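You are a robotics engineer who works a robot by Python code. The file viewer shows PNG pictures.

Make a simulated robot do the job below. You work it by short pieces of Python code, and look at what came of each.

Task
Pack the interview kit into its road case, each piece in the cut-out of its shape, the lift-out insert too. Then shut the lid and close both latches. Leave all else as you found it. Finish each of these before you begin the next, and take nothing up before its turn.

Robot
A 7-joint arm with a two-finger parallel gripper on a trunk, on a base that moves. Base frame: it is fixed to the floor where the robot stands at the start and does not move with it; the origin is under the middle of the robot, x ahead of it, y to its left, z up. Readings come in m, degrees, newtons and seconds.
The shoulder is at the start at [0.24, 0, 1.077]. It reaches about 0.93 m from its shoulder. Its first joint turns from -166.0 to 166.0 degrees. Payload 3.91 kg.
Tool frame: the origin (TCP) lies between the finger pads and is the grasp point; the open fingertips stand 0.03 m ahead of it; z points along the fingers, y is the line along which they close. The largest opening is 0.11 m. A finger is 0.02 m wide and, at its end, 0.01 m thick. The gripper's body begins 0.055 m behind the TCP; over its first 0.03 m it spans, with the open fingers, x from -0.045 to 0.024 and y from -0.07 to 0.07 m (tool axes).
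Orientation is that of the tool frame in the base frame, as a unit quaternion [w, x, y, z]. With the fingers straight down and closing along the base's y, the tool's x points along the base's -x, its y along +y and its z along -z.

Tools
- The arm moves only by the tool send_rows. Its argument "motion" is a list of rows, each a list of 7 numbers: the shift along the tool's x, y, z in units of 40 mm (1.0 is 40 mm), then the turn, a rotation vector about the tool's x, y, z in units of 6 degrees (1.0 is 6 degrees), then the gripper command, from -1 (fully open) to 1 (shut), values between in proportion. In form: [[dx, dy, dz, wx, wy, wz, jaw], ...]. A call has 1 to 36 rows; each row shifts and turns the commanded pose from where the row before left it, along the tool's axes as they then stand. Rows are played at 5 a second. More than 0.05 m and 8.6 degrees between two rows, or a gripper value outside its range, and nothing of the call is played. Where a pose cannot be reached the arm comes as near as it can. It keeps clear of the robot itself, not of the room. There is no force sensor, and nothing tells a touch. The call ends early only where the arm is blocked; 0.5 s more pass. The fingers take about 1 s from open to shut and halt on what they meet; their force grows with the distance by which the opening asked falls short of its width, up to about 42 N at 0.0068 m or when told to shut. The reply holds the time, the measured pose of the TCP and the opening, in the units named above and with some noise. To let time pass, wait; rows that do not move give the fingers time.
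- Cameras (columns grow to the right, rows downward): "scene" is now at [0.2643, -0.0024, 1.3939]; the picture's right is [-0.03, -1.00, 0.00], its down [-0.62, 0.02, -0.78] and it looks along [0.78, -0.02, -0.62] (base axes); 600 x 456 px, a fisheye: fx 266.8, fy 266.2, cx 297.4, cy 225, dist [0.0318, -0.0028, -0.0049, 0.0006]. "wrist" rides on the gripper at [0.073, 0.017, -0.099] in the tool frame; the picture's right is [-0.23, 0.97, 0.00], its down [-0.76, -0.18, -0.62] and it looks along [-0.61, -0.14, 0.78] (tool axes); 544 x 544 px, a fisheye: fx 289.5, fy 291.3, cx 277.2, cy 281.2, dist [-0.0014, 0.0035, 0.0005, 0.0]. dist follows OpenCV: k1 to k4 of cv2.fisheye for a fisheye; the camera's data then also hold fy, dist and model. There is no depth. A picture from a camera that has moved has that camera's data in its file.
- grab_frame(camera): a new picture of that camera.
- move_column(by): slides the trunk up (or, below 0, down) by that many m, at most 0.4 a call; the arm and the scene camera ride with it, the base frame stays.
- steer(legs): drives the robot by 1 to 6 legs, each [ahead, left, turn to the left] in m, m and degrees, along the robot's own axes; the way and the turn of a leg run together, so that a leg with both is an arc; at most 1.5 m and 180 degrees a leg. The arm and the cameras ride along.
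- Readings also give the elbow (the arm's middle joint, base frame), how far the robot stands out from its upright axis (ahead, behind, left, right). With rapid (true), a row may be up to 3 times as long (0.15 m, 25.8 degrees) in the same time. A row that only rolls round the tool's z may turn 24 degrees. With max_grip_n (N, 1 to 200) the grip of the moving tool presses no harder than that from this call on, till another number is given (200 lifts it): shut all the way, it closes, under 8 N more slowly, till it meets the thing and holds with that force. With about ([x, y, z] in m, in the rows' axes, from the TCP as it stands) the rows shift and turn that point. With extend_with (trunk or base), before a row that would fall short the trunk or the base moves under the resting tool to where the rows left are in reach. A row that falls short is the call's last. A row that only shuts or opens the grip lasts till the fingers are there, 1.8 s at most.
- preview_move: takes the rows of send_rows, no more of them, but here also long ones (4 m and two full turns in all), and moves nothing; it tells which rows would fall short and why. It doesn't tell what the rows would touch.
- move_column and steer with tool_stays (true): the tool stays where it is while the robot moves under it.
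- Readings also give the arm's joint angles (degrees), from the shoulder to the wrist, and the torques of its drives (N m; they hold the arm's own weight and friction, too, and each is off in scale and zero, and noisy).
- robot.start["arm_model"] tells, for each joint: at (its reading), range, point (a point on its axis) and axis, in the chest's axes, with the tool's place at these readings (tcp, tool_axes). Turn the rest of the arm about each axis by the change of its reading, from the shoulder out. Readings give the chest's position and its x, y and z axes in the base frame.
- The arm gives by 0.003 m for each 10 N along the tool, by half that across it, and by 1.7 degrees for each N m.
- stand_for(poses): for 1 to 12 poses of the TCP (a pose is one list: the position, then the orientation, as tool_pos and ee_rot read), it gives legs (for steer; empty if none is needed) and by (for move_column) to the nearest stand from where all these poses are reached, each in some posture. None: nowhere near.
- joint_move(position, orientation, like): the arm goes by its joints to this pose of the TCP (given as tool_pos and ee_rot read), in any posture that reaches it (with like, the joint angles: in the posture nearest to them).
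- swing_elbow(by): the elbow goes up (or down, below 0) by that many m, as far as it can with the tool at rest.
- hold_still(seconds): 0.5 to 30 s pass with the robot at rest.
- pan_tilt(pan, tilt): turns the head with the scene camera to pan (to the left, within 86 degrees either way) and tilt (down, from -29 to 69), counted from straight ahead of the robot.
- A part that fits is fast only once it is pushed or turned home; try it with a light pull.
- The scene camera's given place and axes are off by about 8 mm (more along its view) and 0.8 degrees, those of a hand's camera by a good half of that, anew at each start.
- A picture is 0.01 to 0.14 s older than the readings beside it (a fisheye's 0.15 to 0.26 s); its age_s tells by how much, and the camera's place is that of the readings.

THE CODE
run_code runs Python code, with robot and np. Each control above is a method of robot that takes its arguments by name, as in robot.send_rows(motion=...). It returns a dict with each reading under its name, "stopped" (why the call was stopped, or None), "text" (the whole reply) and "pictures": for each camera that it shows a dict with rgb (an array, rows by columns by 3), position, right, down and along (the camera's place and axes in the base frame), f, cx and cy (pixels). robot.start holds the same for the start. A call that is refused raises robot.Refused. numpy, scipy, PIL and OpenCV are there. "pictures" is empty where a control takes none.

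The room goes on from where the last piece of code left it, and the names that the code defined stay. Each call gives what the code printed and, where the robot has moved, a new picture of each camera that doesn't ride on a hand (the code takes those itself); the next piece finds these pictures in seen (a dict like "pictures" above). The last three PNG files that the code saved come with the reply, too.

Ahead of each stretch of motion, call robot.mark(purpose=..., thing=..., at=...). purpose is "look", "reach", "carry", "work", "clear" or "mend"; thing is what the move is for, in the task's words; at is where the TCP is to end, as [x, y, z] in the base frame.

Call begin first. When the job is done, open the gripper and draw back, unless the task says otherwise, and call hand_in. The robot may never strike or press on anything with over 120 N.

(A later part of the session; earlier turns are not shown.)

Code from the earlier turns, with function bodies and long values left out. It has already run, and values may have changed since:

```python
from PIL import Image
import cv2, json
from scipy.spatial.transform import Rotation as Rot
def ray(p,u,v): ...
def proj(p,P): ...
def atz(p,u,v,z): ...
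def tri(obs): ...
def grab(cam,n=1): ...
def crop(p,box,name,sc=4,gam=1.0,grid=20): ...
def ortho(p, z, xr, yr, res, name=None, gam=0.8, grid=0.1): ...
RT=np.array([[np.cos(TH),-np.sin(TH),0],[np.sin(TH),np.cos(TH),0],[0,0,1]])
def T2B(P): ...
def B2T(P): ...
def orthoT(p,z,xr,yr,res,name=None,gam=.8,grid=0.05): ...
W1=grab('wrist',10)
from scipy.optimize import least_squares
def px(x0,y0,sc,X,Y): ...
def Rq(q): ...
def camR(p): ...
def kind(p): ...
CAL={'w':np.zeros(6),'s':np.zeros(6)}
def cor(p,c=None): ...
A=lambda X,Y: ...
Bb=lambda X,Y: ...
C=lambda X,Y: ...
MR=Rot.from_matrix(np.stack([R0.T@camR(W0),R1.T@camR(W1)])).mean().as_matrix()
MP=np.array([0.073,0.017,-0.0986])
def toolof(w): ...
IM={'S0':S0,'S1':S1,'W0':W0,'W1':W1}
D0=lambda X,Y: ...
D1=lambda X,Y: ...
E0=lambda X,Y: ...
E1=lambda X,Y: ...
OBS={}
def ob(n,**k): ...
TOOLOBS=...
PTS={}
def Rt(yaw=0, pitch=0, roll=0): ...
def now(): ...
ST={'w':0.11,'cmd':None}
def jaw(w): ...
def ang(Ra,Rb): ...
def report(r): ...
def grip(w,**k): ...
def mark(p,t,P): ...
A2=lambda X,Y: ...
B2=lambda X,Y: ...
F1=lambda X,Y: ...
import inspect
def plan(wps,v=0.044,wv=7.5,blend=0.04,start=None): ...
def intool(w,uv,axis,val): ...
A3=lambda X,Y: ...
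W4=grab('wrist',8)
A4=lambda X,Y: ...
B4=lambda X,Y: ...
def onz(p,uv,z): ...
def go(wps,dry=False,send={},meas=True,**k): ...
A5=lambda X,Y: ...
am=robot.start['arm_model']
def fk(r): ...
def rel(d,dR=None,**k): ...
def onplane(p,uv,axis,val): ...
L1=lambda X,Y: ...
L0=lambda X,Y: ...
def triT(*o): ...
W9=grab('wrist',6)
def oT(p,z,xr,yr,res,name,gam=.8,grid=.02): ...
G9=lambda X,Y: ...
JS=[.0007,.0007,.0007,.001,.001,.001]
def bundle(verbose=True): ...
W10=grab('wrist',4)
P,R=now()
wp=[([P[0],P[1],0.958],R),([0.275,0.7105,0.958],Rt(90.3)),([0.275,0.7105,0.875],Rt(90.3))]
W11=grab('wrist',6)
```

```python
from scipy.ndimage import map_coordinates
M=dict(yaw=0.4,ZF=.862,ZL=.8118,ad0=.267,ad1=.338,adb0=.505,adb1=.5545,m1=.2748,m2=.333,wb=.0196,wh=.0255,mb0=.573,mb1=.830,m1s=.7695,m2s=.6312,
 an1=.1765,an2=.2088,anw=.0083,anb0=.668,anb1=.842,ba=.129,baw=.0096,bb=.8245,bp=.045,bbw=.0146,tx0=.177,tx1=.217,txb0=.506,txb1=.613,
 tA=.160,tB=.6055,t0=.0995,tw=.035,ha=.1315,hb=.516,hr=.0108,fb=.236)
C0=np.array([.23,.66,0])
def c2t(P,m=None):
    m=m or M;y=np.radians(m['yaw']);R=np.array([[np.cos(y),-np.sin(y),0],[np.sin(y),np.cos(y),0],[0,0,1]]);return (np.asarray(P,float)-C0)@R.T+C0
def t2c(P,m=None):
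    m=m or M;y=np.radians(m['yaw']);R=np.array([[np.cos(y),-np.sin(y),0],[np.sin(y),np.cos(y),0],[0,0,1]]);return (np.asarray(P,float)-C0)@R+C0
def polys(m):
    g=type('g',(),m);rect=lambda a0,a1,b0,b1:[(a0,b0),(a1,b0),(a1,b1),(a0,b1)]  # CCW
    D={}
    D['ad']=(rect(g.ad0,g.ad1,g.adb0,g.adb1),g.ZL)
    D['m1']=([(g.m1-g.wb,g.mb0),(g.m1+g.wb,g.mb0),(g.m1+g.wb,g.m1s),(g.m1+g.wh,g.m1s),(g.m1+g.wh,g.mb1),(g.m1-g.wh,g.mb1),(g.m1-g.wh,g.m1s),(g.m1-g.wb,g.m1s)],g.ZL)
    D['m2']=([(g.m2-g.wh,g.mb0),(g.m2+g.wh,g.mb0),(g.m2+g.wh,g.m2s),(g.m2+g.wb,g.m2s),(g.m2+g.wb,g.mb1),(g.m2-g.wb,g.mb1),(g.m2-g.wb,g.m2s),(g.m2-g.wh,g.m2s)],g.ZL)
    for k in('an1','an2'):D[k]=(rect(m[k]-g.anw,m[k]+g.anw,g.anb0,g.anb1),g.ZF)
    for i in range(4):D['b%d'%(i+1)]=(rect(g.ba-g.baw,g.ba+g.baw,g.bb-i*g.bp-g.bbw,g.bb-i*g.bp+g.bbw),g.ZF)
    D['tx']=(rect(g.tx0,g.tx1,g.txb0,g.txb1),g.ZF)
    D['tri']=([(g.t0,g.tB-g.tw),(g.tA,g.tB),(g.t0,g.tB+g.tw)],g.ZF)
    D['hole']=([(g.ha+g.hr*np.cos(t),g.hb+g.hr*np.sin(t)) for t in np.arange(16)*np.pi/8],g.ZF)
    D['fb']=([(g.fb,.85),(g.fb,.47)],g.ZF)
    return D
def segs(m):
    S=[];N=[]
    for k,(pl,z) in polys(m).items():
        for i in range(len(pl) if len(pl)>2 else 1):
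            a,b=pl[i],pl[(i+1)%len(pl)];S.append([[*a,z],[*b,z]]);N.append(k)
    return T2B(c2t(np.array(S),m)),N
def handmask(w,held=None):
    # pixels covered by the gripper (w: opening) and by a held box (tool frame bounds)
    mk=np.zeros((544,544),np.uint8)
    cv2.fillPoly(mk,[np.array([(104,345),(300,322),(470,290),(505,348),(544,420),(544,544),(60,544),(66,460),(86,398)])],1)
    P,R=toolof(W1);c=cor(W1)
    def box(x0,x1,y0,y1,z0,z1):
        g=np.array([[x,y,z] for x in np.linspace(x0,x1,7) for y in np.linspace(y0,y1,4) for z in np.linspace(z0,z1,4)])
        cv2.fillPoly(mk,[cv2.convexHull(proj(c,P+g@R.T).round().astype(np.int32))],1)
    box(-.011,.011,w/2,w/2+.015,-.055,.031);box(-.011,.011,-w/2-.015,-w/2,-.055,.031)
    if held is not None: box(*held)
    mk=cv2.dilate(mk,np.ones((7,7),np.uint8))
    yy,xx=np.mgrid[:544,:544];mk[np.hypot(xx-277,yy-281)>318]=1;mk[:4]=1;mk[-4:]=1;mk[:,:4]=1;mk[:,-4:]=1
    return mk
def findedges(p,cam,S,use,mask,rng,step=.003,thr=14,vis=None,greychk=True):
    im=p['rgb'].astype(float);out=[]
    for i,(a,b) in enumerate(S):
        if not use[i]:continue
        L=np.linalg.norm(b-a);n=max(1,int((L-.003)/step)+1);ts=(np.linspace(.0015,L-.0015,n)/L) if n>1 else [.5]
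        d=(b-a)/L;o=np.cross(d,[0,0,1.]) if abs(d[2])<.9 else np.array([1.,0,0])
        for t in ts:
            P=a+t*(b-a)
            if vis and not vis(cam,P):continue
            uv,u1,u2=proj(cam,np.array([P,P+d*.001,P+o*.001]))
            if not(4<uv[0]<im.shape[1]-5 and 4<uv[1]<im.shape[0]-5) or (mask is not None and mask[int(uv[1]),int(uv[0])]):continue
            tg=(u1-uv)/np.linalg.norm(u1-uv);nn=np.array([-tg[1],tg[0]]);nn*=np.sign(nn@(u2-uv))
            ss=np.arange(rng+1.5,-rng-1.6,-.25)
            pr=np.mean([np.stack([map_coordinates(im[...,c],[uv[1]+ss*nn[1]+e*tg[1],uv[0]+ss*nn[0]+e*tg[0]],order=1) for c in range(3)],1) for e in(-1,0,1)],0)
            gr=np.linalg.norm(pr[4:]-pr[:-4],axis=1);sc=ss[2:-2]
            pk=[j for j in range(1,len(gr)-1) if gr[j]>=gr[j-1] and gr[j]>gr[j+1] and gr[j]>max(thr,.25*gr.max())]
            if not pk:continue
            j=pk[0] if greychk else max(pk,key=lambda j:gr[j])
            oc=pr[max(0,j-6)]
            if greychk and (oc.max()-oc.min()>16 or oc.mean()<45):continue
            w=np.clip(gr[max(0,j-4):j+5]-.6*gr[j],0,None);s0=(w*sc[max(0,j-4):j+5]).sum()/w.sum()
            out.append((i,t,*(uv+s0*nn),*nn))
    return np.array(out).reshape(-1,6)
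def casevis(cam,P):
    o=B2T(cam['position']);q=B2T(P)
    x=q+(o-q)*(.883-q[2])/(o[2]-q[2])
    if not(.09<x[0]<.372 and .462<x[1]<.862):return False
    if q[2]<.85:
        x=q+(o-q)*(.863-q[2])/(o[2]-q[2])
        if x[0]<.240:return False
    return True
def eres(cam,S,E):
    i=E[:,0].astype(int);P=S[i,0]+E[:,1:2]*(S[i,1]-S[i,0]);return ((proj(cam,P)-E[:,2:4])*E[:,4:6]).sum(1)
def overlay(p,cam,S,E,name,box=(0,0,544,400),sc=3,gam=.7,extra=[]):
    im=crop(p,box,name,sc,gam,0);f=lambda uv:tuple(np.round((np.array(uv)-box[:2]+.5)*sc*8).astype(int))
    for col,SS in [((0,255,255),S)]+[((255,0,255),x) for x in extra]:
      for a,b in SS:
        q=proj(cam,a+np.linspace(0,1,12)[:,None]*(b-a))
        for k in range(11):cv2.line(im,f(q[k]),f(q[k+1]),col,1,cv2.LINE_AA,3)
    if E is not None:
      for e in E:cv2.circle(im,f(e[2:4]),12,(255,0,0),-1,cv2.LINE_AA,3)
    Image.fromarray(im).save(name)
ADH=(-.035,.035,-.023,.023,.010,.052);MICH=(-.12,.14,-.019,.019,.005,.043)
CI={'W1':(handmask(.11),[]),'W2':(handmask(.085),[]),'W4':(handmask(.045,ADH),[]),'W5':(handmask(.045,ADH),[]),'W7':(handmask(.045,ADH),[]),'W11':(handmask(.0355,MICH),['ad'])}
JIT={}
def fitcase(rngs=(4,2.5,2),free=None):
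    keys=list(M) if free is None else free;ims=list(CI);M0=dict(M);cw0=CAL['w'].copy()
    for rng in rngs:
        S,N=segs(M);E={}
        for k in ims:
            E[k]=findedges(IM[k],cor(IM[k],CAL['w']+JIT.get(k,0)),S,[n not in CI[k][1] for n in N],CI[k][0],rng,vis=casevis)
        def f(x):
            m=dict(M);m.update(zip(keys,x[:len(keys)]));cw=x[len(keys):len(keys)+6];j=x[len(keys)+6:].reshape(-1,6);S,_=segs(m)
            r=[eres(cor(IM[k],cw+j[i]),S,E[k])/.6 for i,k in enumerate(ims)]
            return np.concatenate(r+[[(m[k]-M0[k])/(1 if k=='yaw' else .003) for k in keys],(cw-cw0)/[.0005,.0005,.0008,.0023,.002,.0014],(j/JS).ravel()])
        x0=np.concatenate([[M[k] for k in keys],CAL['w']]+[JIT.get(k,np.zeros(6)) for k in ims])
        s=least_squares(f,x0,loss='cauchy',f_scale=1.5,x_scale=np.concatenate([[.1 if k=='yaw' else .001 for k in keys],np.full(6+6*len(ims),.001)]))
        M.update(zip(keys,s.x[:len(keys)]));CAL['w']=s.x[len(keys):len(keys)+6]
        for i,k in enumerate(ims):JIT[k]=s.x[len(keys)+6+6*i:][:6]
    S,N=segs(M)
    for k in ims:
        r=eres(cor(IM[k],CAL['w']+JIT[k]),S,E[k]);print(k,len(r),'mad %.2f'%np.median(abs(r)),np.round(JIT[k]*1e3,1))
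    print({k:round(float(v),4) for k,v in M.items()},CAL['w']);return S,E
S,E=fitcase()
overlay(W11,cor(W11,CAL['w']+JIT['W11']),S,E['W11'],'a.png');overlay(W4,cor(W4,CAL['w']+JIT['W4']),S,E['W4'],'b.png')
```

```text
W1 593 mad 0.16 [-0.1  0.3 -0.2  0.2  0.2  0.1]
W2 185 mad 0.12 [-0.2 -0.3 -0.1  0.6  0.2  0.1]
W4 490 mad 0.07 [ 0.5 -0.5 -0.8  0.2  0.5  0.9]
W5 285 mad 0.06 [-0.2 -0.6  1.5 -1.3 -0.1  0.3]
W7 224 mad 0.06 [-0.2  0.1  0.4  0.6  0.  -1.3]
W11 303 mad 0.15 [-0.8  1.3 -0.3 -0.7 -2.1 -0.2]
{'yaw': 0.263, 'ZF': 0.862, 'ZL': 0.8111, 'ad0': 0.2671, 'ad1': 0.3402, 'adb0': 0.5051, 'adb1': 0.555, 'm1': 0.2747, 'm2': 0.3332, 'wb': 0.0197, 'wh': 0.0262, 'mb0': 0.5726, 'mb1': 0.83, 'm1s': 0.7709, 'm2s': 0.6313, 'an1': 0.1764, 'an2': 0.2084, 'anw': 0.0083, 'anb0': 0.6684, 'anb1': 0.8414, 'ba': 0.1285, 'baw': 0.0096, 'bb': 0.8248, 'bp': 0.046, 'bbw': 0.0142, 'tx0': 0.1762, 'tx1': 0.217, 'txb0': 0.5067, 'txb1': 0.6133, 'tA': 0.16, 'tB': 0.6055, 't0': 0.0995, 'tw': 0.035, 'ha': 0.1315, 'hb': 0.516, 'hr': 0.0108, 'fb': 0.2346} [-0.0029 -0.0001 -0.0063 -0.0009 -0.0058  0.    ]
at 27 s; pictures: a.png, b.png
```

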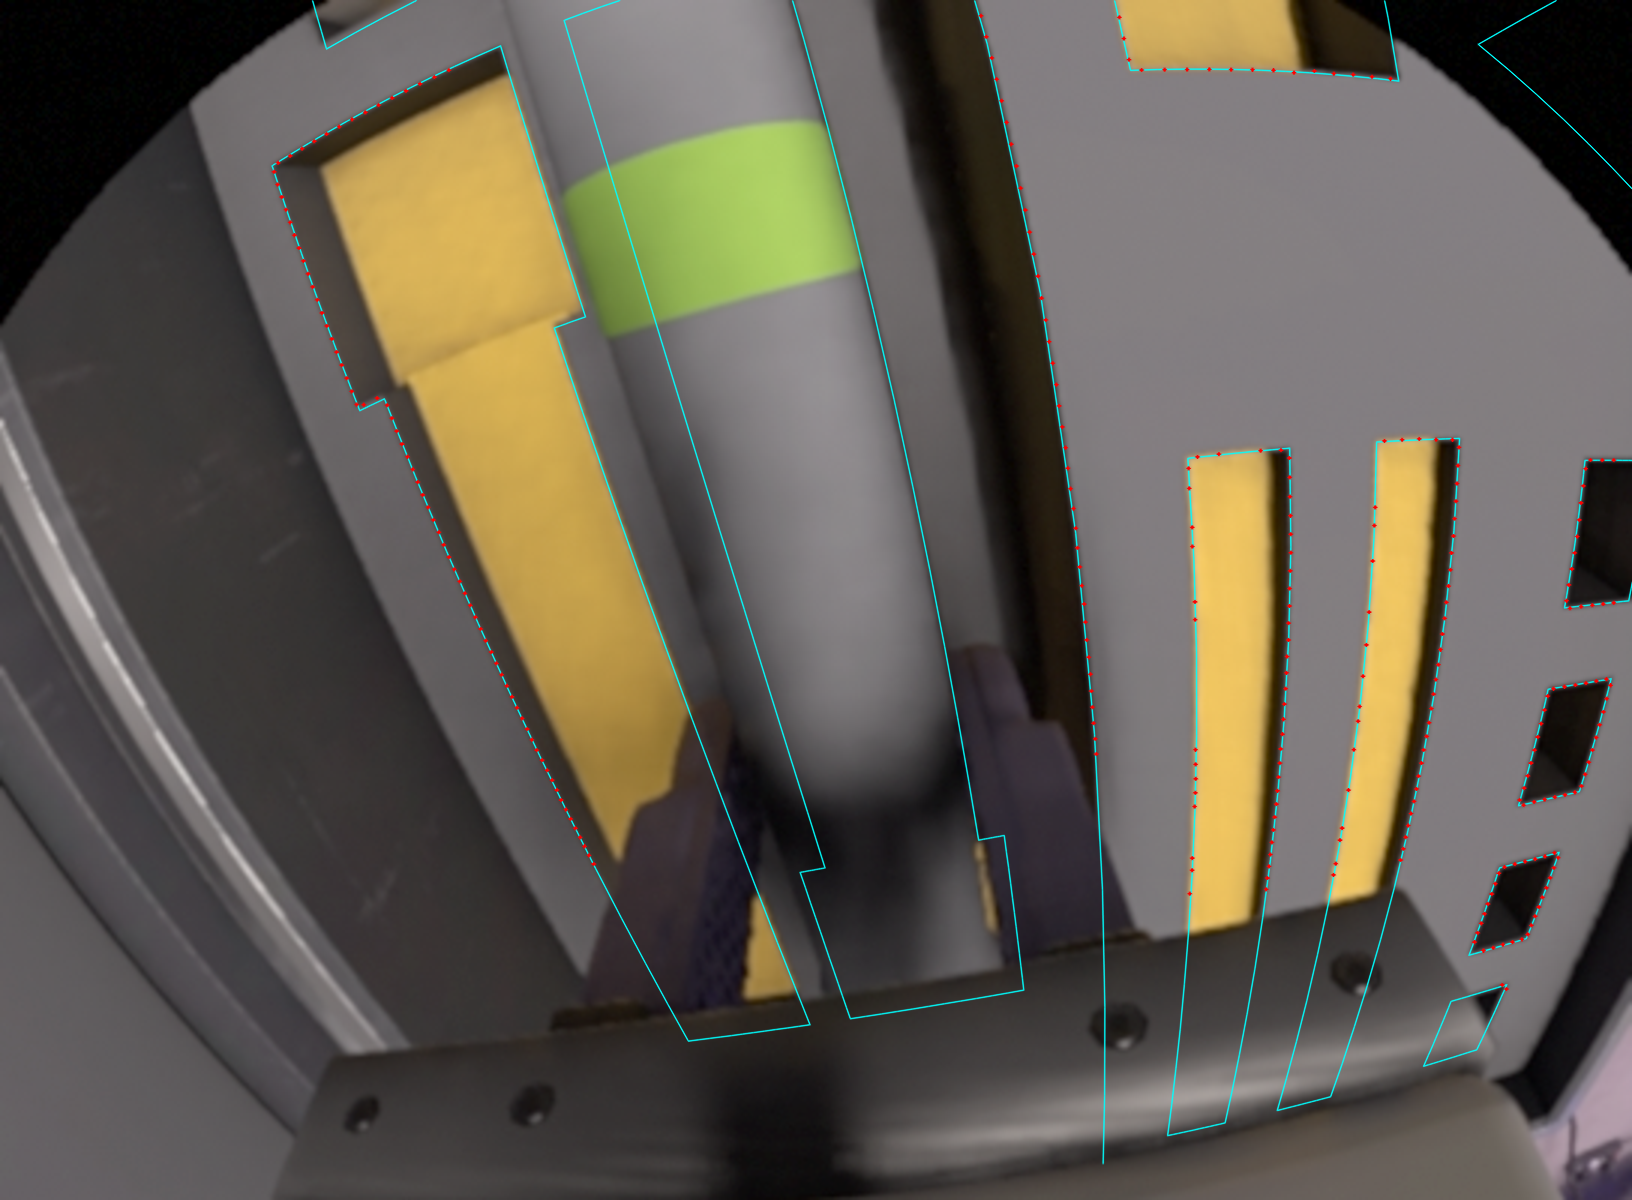

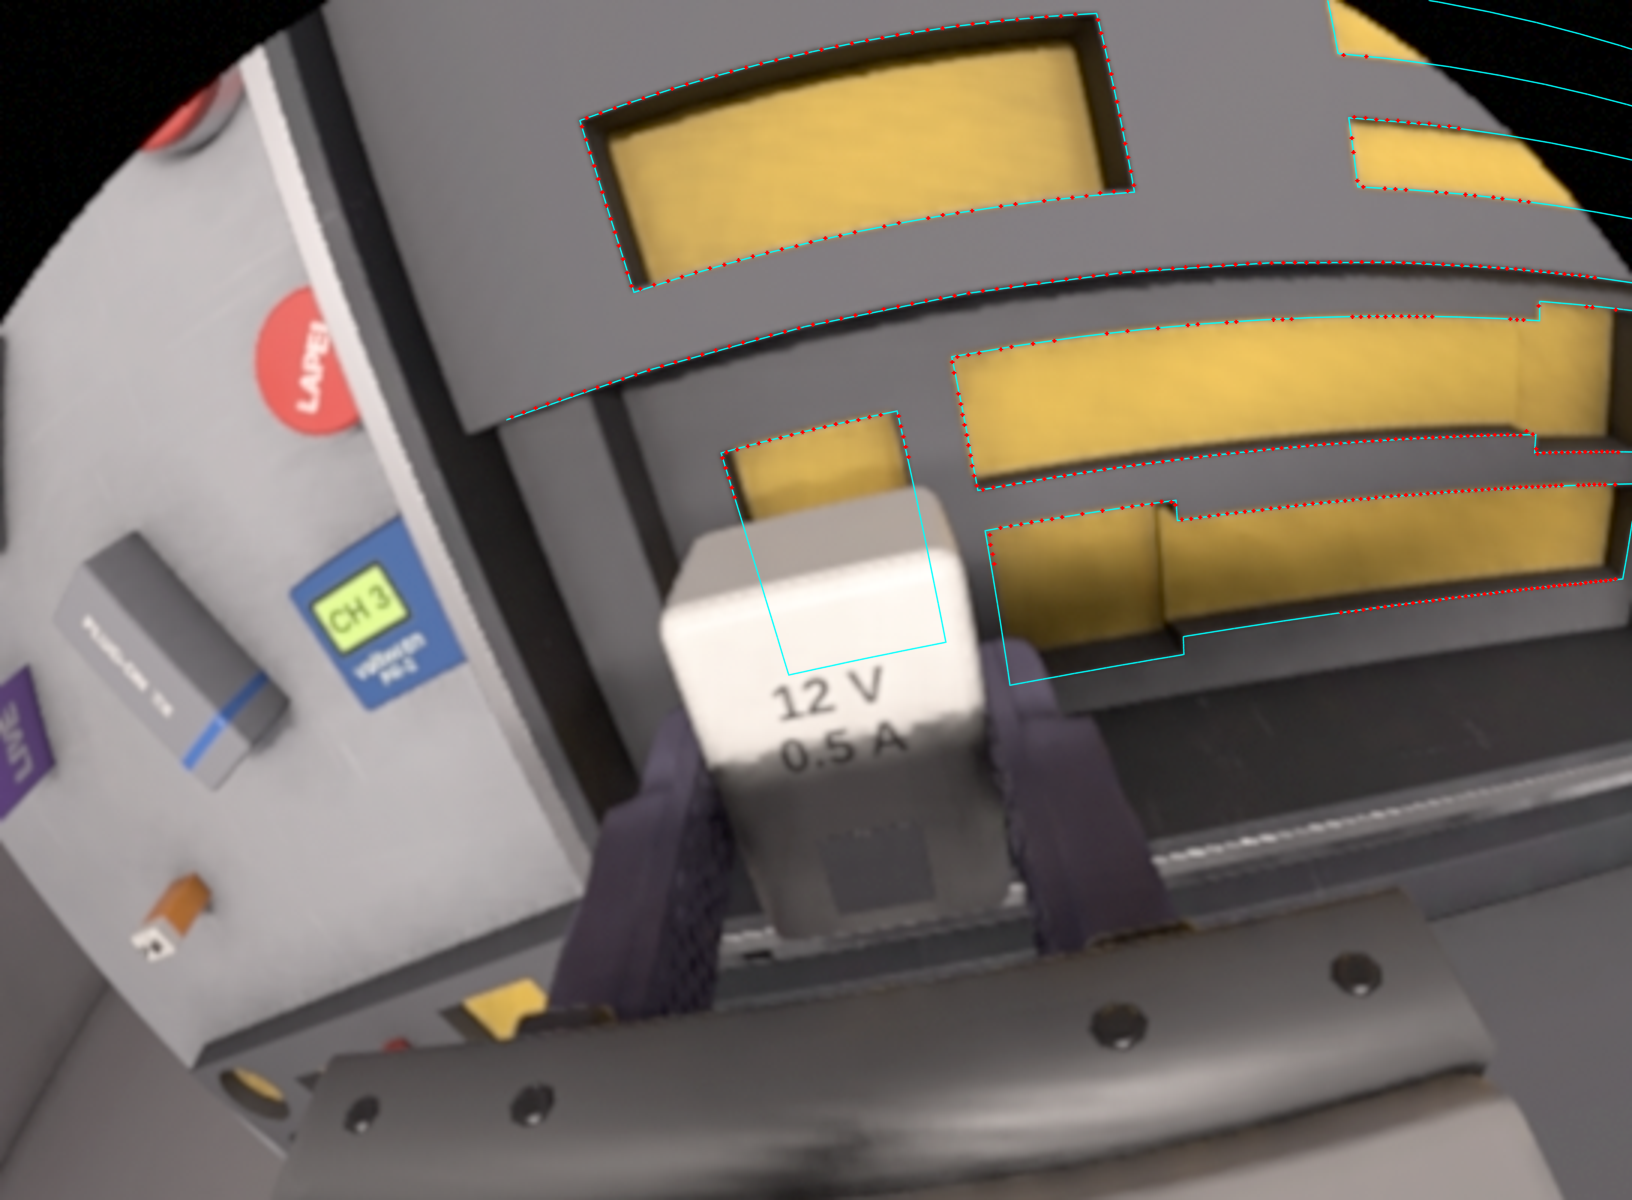

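```python
def toolcam(cam):
    # tool pose (table frame) from a corrected camera
    c=CAL['w'];Rn=camR(cam)@Rot.from_rotvec(c[3:]).as_matrix().T;Pn=cam['position']-Rn@c[:3];R=Rn@MR.T
    return B2T(Pn-R@MP),RT.T@R
def locate(p,mask,skip=[],name=None,rngs=(6,3,2),segf=None,vis=casevis,**k):
    S,N=(segf or (lambda:segs(M)))();j=np.zeros(6)
    for rng in rngs:
        E=findedges(p,cor(p,CAL['w']+j),S,[n not in skip for n in N],mask,rng,vis=vis)
        s=least_squares(lambda j:np.concatenate([eres(cor(p,CAL['w']+j),S,E)/.6,j/[.001,.001,.001,.0015,.0015,.0015]]),j,loss='cauchy',f_scale=1.5,x_scale=.001);j=s.x
    cam=cor(p,CAL['w']+j);r=eres(cam,S,E);P,R=toolcam(cam)
    print('locate n',len(E),'mad %.2f'%np.median(abs(r)),'jit',np.round(j*1e3,1),'tool(case)',t2c(P),'rot',np.round(np.degrees(Rot.from_matrix(R@Rt(M['yaw']).T).as_euler('zyx')),2))
    if name:overlay(p,cam,S,E,name,**k)
    return P,R,cam
H=lambda X,Y:px(0,0,3,X,Y)
for XY in [(607,337),(861,267),(564,194),(823,123),(503,3),(795,3),(822,990),(720,690),(950,645)]: print(XY,intool(W11,H(*XY),2,.0228))
Pt,Rtt,cam=locate(W11,CI['W11'][0],['ad'])
for XY in [(975,868),(995,963)]: pass
for X,Y in [(961,892),(961,1033),(1050,892),(1050,1033)]: print(0.58-Y*.00025,1.27-X*.00025)
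```

```text
(607, 337) [ 0.0751 -0.0189  0.0228]
(861, 267) [0.0752 0.0177 0.0228]
(564, 194) [ 0.0975 -0.0185  0.0228]
(823, 123) [0.0967 0.0176 0.0228]
(503, 3) [ 0.1295 -0.0189  0.0228]
(795, 3) [0.1151 0.0182 0.0228]
(822, 990) [-0.059  -0.0205  0.0228]
(720, 690) [ 0.0154 -0.0196  0.0228]
(950, 645) [0.0149 0.0188 0.0228]
locate n 303 mad 0.15 jit [-0.8  1.2 -0.3 -0.9 -2.2 -0.2] tool(case) [0.274  0.7106 0.8762] rot [90.09  0.13  0.11]
0.357 1.02975
0.32175 1.02975
0.357 1.0075
0.32175 1.0075
at 27 s; pictures: none, as the robot has not moved
```

```python
mark('carry','near handheld microphone',[0.274,0.711,0.844])
rel([.0002,.0005,-.0315],v=.014)
W12=grab('wrist',4);IM['W12']=W12
Pt,Rtt,cam=locate(W12,CI['W11'][0],['ad'],'a.png')
```

```text
t 28.1 stop None T [0.2728 0.7112 0.8459] w 0.0355 err mm [0.1 0.5 2.3] deg [-0.08 -0.18 -0.17]
  q [-46.8, 101.0, 101.0, 115.3, 84.5, 75.6, 22.5] tq [0.94, 16.71, -10.0, -0.61, 0.56, -0.38, -0.23] elb [0.1047 1.0237 1.1407] chest z 1.0755
locate n 261 mad 0.15 jit [-1.4  1.5 -1.4 -0.8  2.6  1.4] tool(case) [0.2742 0.7112 0.848 ] rot [90.02  0.22  0.09]
at 28 s; pictures: scene, a.png
```

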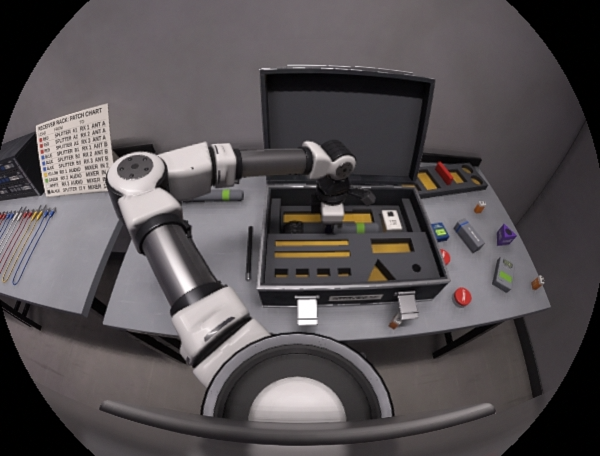

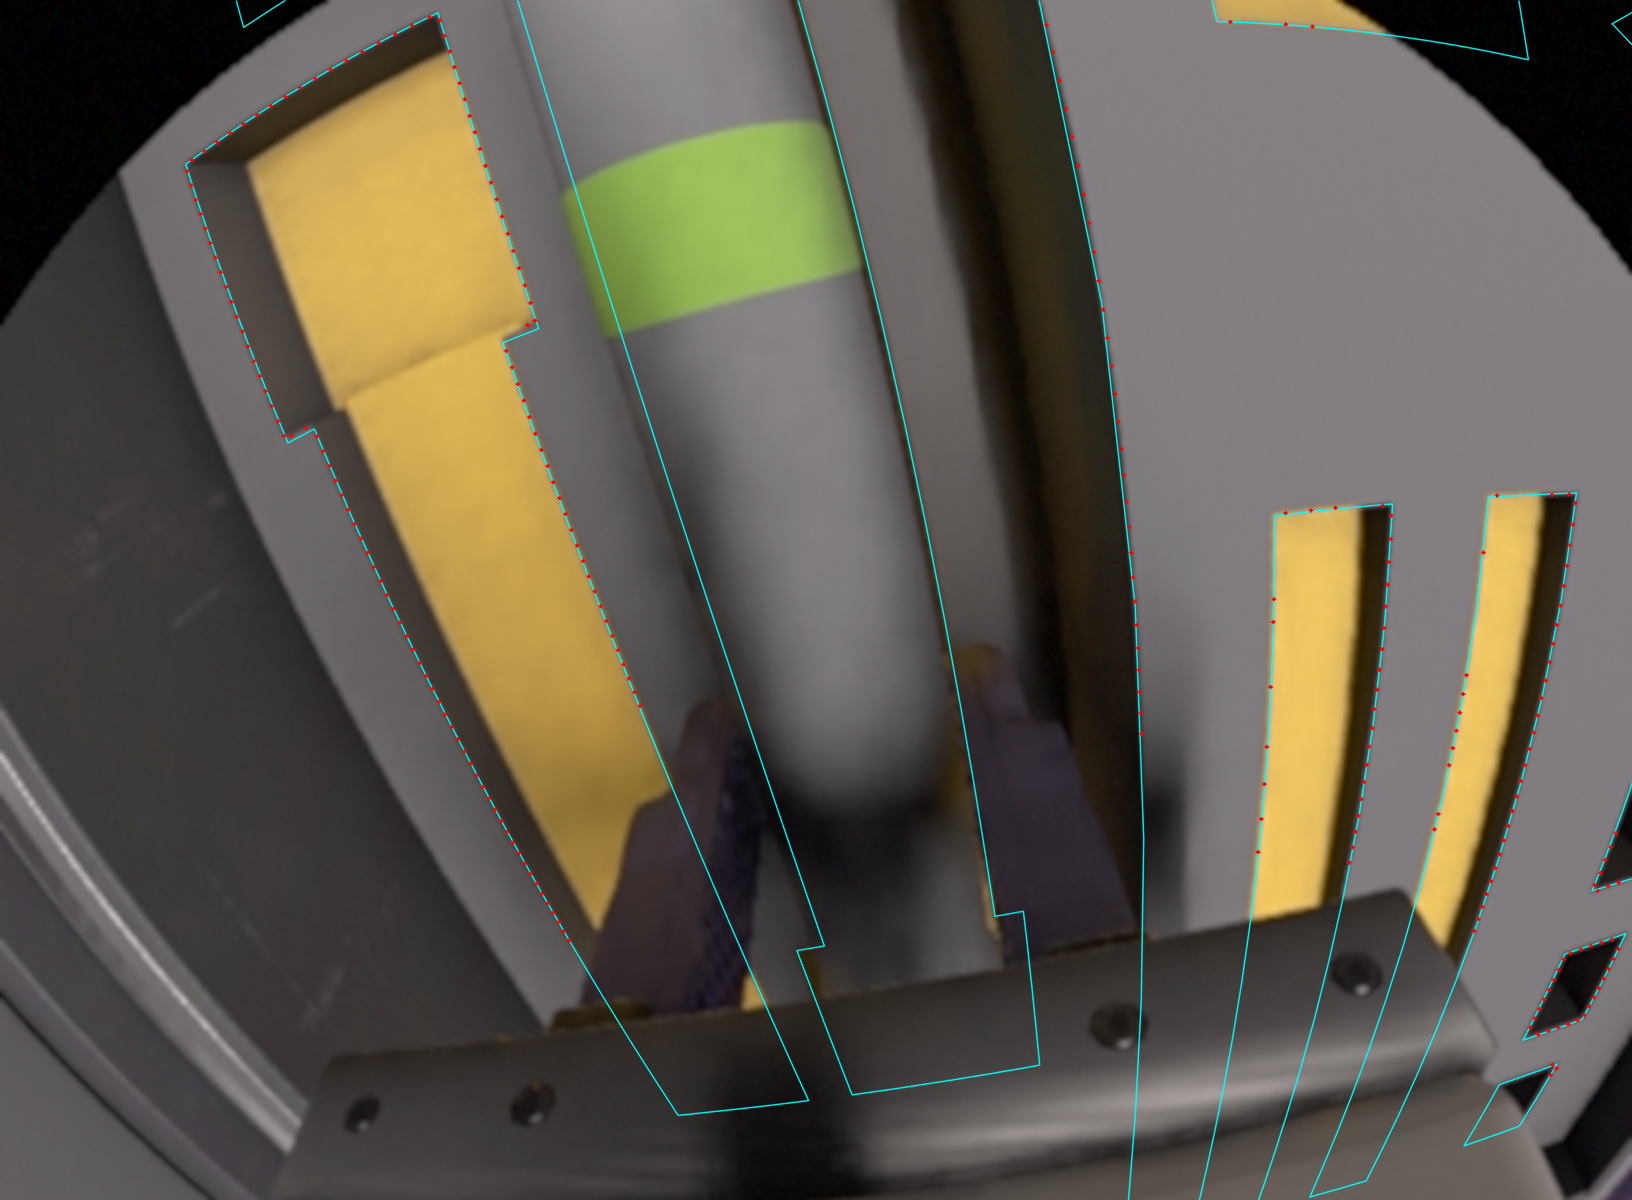

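```python
def chain(r):
    q=np.radians(np.array(r['joint angles'])-am['at']);R=np.eye(3);t=np.zeros(3);C=np.array(r['chest axes']).T;ax=[];pt=[]
    for a,p,d in zip(am['axis'],am['point'],q):
        a=np.array(a)/np.linalg.norm(a);p=np.array(p);ax.append(RT.T@C@R@a);pt.append(B2T(np.array(r['chest position'])+C@(R@p+t)))
        Rj=Rot.from_rotvec(a*d).as_matrix();t=t+R@(p-Rj@p);R=R@Rj
    return np.array(ax),np.array(pt),B2T(np.array(r['chest position'])+C@(R@am['tcp']+t))
def wrench(r,tq0):
    ax,pt,P=chain(r);J=np.hstack([np.cross(ax,P-pt),ax]);sg=np.array([.3,.35,.3,.3,.08,.08,.03])
    d=-(np.array(r['joint torques'])-tq0);A=np.vstack([J/sg[:,None],np.diag(1/np.array([10,10,20,2,2,2.]))]);b=np.concatenate([d/sg,np.zeros(6)])
    x=np.linalg.lstsq(A,b,rcond=None)[0];return x,np.sqrt(np.diag(np.linalg.inv(A.T@A)))
print(wrench(ST['r'],np.array([1.45,19.72,-13.04,-0.76,0.1,-0.07,-0.18])))
S3=grab('scene',8);crop(S3,(260,170,420,260),'a.png',8,.6,10)
d=np.abs(W12['rgb'].astype(int)-W11['rgb']).sum(2)
crop(W12,(190,180,370,345),'b.png',7,.5,10);
```

```text
(array([ 0.0739, -0.8128, 10.4816,  0.3038,  0.5726, -0.0485]), array([1.1002, 0.764 , 0.7598, 0.1772, 0.2434, 0.0299]))
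at 28 s; pictures: a.png, b.png
```

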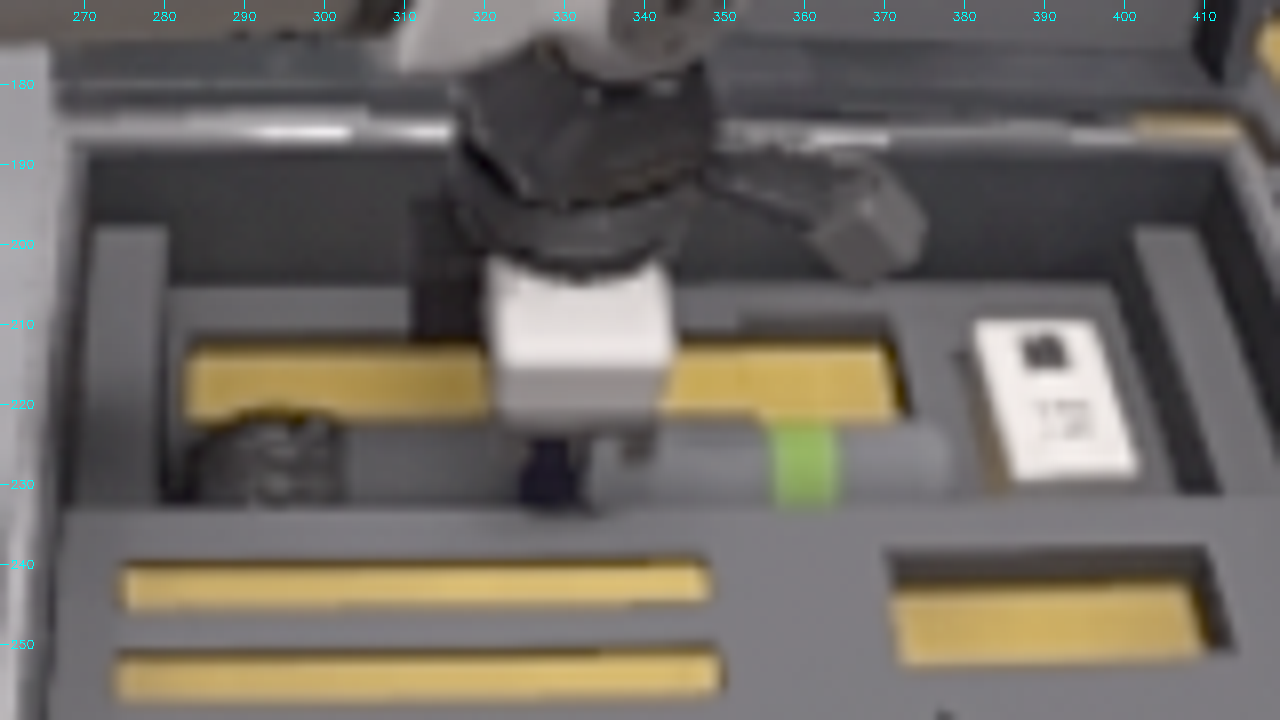

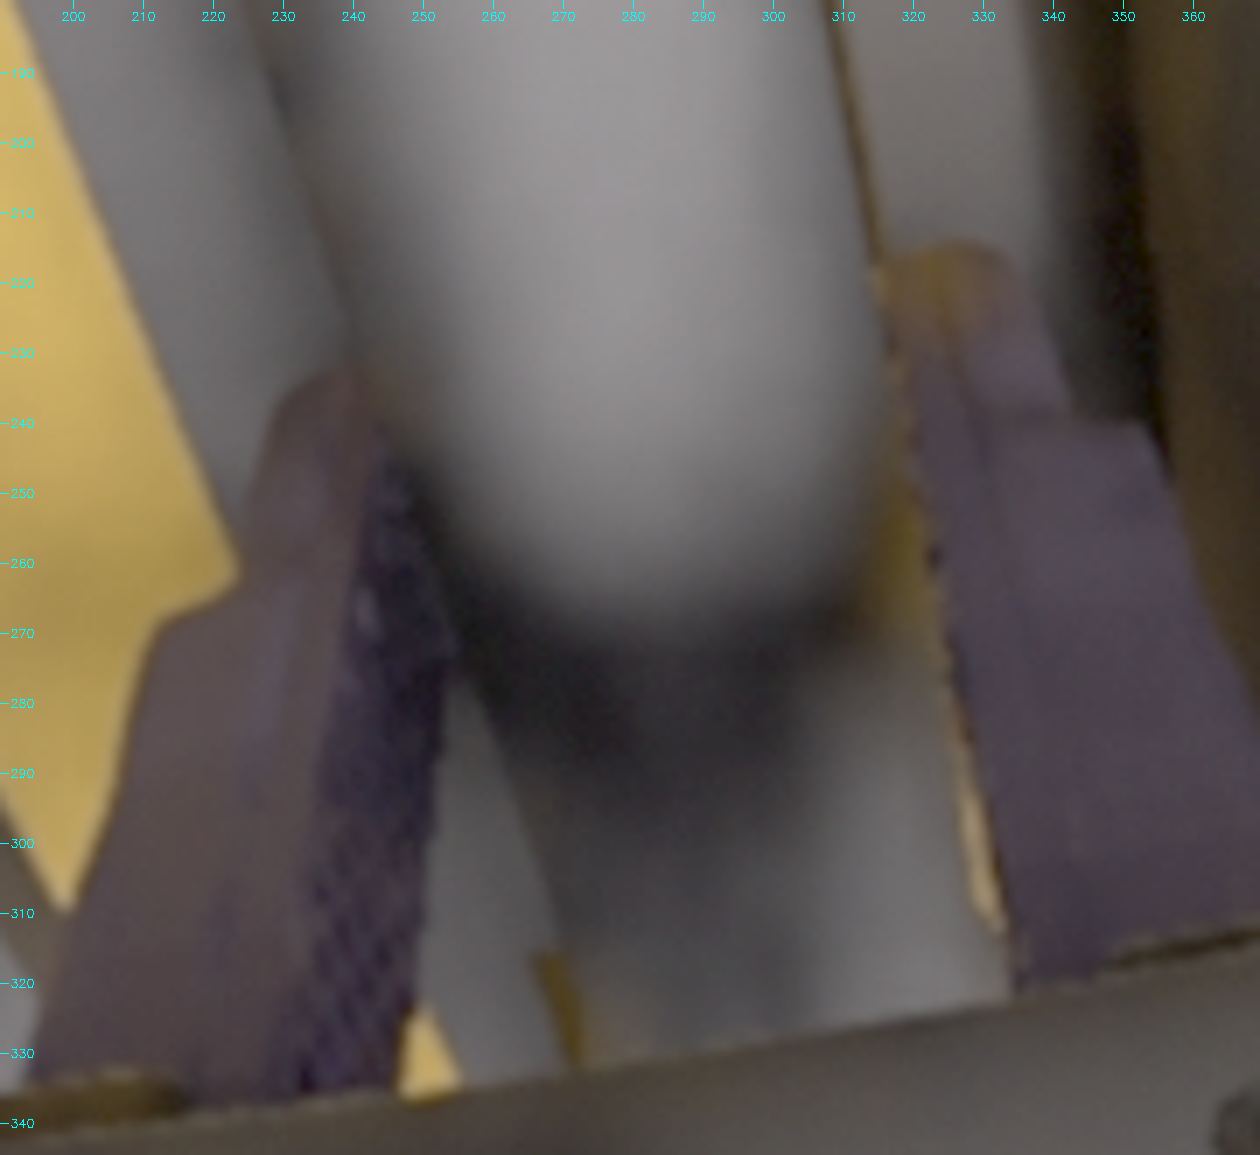

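```python
def locscene(p,skip=[],mask=None):
    S,N=segs(M);j=np.zeros(6)
    for rng in (2,1.5,1):
        E=findedges(p,cor(p,CAL['s']+j),S,[n not in skip for n in N],mask,rng,vis=casevis,step=.005)
        j=least_squares(lambda j:np.concatenate([eres(cor(p,CAL['s']+j),S,E)/.4,j/[.002,.002,.002,.003,.003,.003]]),j,loss='cauchy',f_scale=1.5,x_scale=.001).x
    cam=cor(p,CAL['s']+j);print(len(E),np.median(abs(eres(cam,S,E))),j);return cam,S,E
S3=grab('scene',16)
cam,S,E=locscene(S3,['m1','ad'])
orthoT(cam,.825,(.20,.36),(.53,.87),.00025,'a.png',.6,.02);
overlay(S3,cam,S,E,'b.png',(260,190,420,290),8,.6)
crop(W9,(250,200,350,300),'c.png',8,.7,10);
```

```text
447 0.20012587726624 [-0.0014  0.0027  0.0019  0.0017  0.0019  0.0005]
at 28 s; pictures: a.png, b.png, c.png
```

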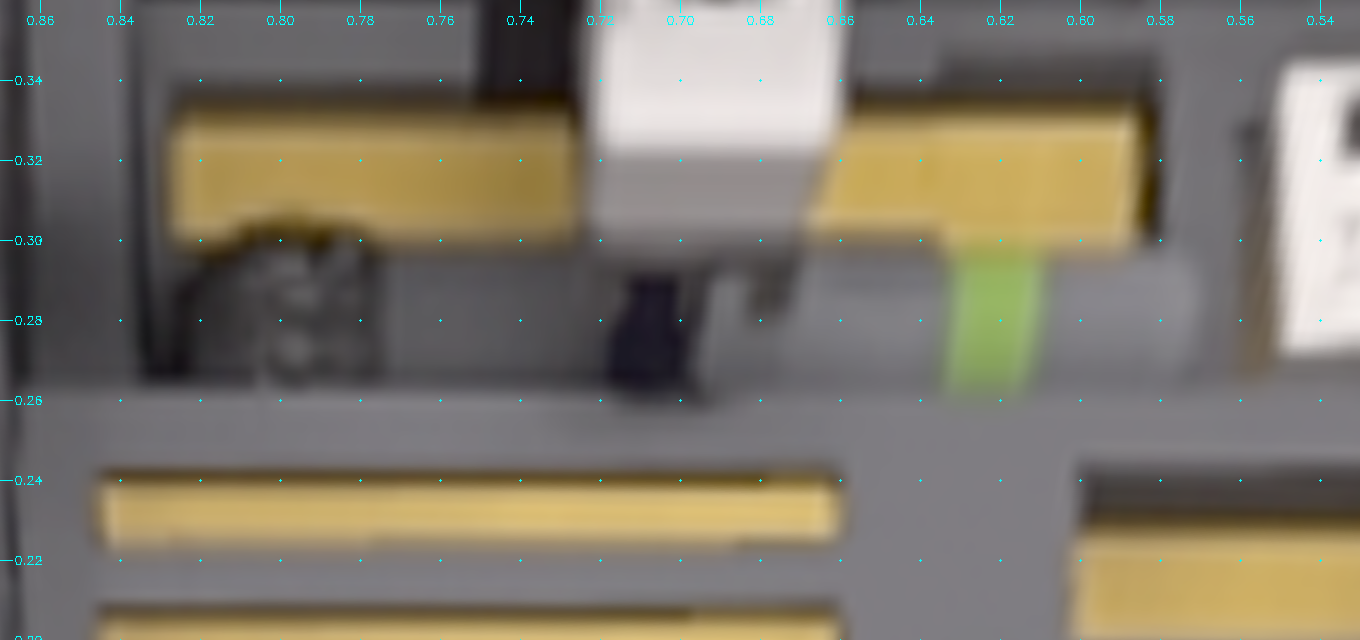

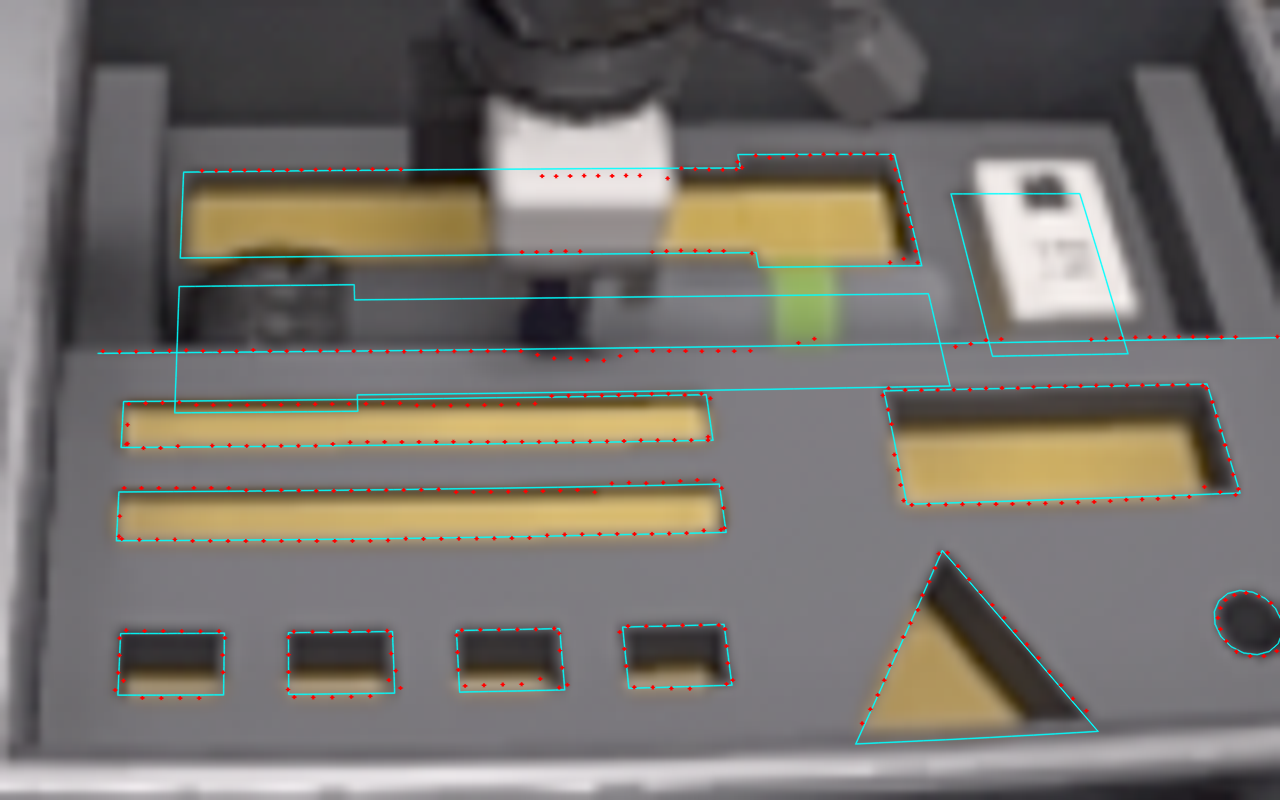

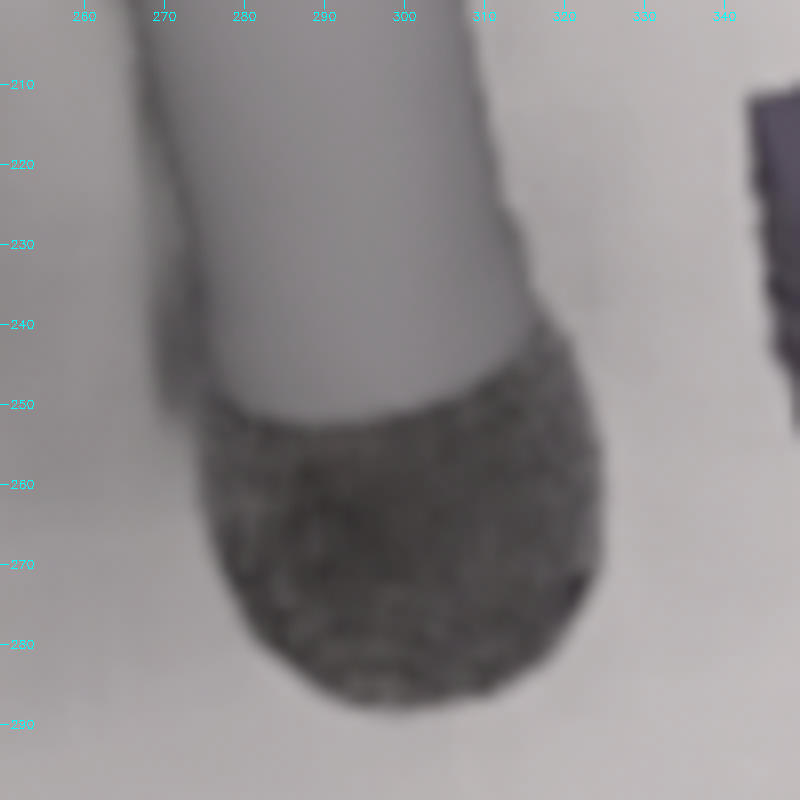

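```python
mark('clear','near handheld microphone',[0.274,0.711,0.846])
r=grip(0.043)
print(wrench(r,np.array([1.5,19.5,-12.9,-0.3,0.165,-0.10,-0.18])))
W13=grab('wrist',4);IM['W13']=W13
Pt,Rtt,cam=locate(W13,handmask(.043,MICH),['ad','m1'],'a.png')
```

```text
t 28.9 stop None T [0.2729 0.7124 0.8457] w 0.0434 err mm [0.2 1.7 2.1] deg [-0.21 -0.18 -0.13]
  q [-46.9, 100.9, 101.0, 115.3, 84.5, 75.5, 22.6] tq [1.21, 16.36, -9.43, -0.51, 0.22, -0.08, -0.14] elb [0.1064 1.0176 1.1407] chest z 1.0754
(array([-1.9608, -0.2259, 10.4446,  0.0496, -0.3769,  0.0406]), array([1.1006, 0.7631, 0.7597, 0.1769, 0.2435, 0.03  ]))
locate n 261 mad 0.14 jit [-0.8  0.3  0.1 -0.5 -1.2 -1.3] tool(case) [0.2742 0.7123 0.8458] rot [90.04 -0.04 -0.12]
at 29 s; pictures: scene, a.png
```

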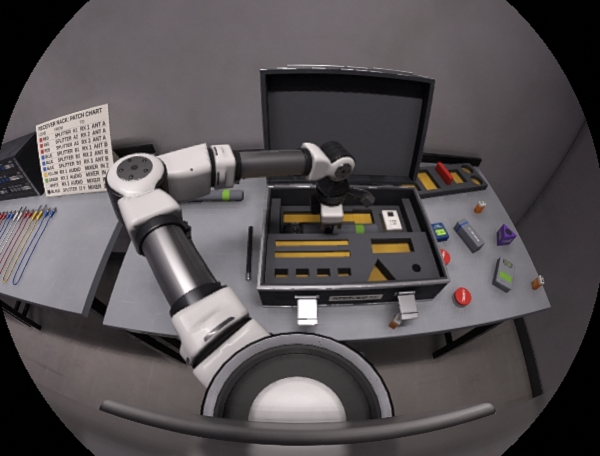

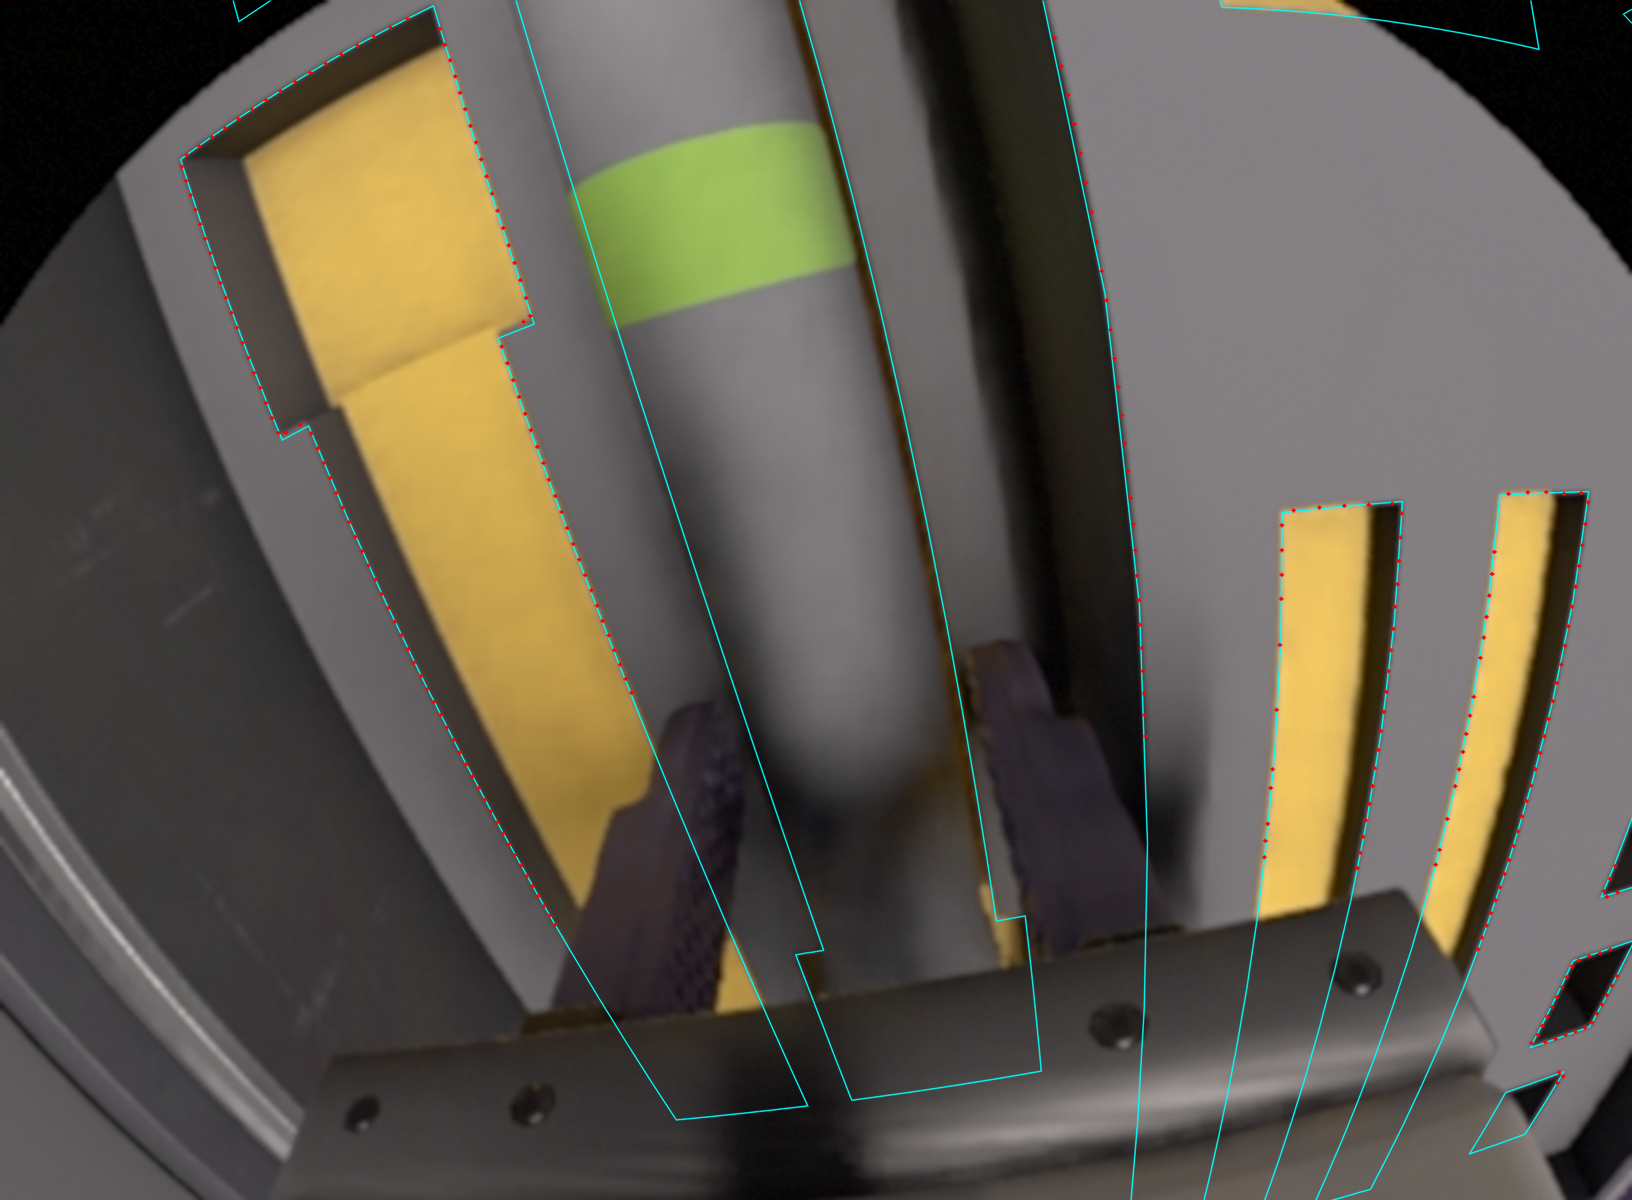

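```python
import time
for z in(.817,.825):
    a,b=[B2T(atz(cam,*H(*XY),z)) for XY in[(611,327),(856,262)]];print(z,t2c(a),t2c(b),np.linalg.norm(a-b))
time.sleep(.3);Wx=grab('wrist',4);locate(Wx,handmask(.043,MICH),['ad','m1']);print(Wx['age_s'],W13['age_s'])
P,R=now()
wp=[([P[0],P[1],0.955],Rt(90.3),0.043),([0.30,0.93,0.975],Rt(180),0.065),([0.436,1.10,0.95],Rt(270.5))]
go(wp,dry=True)
```

```text
0.817 [0.2937 0.636  0.817 ] [0.2569 0.6362 0.817 ] 0.0368038502882296
0.825 [0.2916 0.636  0.825 ] [0.2571 0.6362 0.825 ] 0.03458059870548482
locate n 263 mad 0.13 jit [-0.8  0.3  0.1 -0.4 -1.2 -1.3] tool(case) [0.2742 0.7123 0.8458] rot [90.04 -0.04 -0.13]
0.168 0.168
28 every row is in reach
at 29 s; pictures: scene
```

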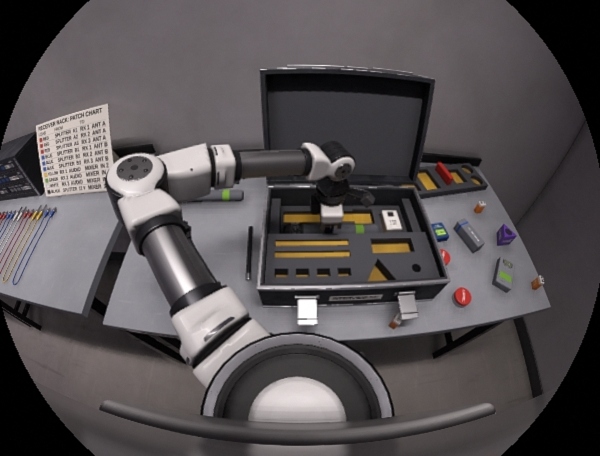

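```python
mark('reach','far handheld microphone',[0.436,1.10,0.95])
go(wp,blend=.04)
W14=grab('wrist',6);IM['W14']=W14
crop(W14,(0,0,544,544),'a.png',3,.7);
```

```text
t 34.9 stop None T [0.44   1.0984 0.9493] w 0.0654 err mm [ 4.  -1.6 -0.7] deg [ 0.05  0.24 -0.43]
  q [-52.0, 103.9, 104.8, 49.9, 69.9, 88.3, -86.3] tq [1.09, 28.52, -9.12, -2.24, 0.23, -0.16, -0.16] elb [0.0811 1.0428 1.1536] chest z 1.0767
at 35 s; pictures: scene, a.png
```

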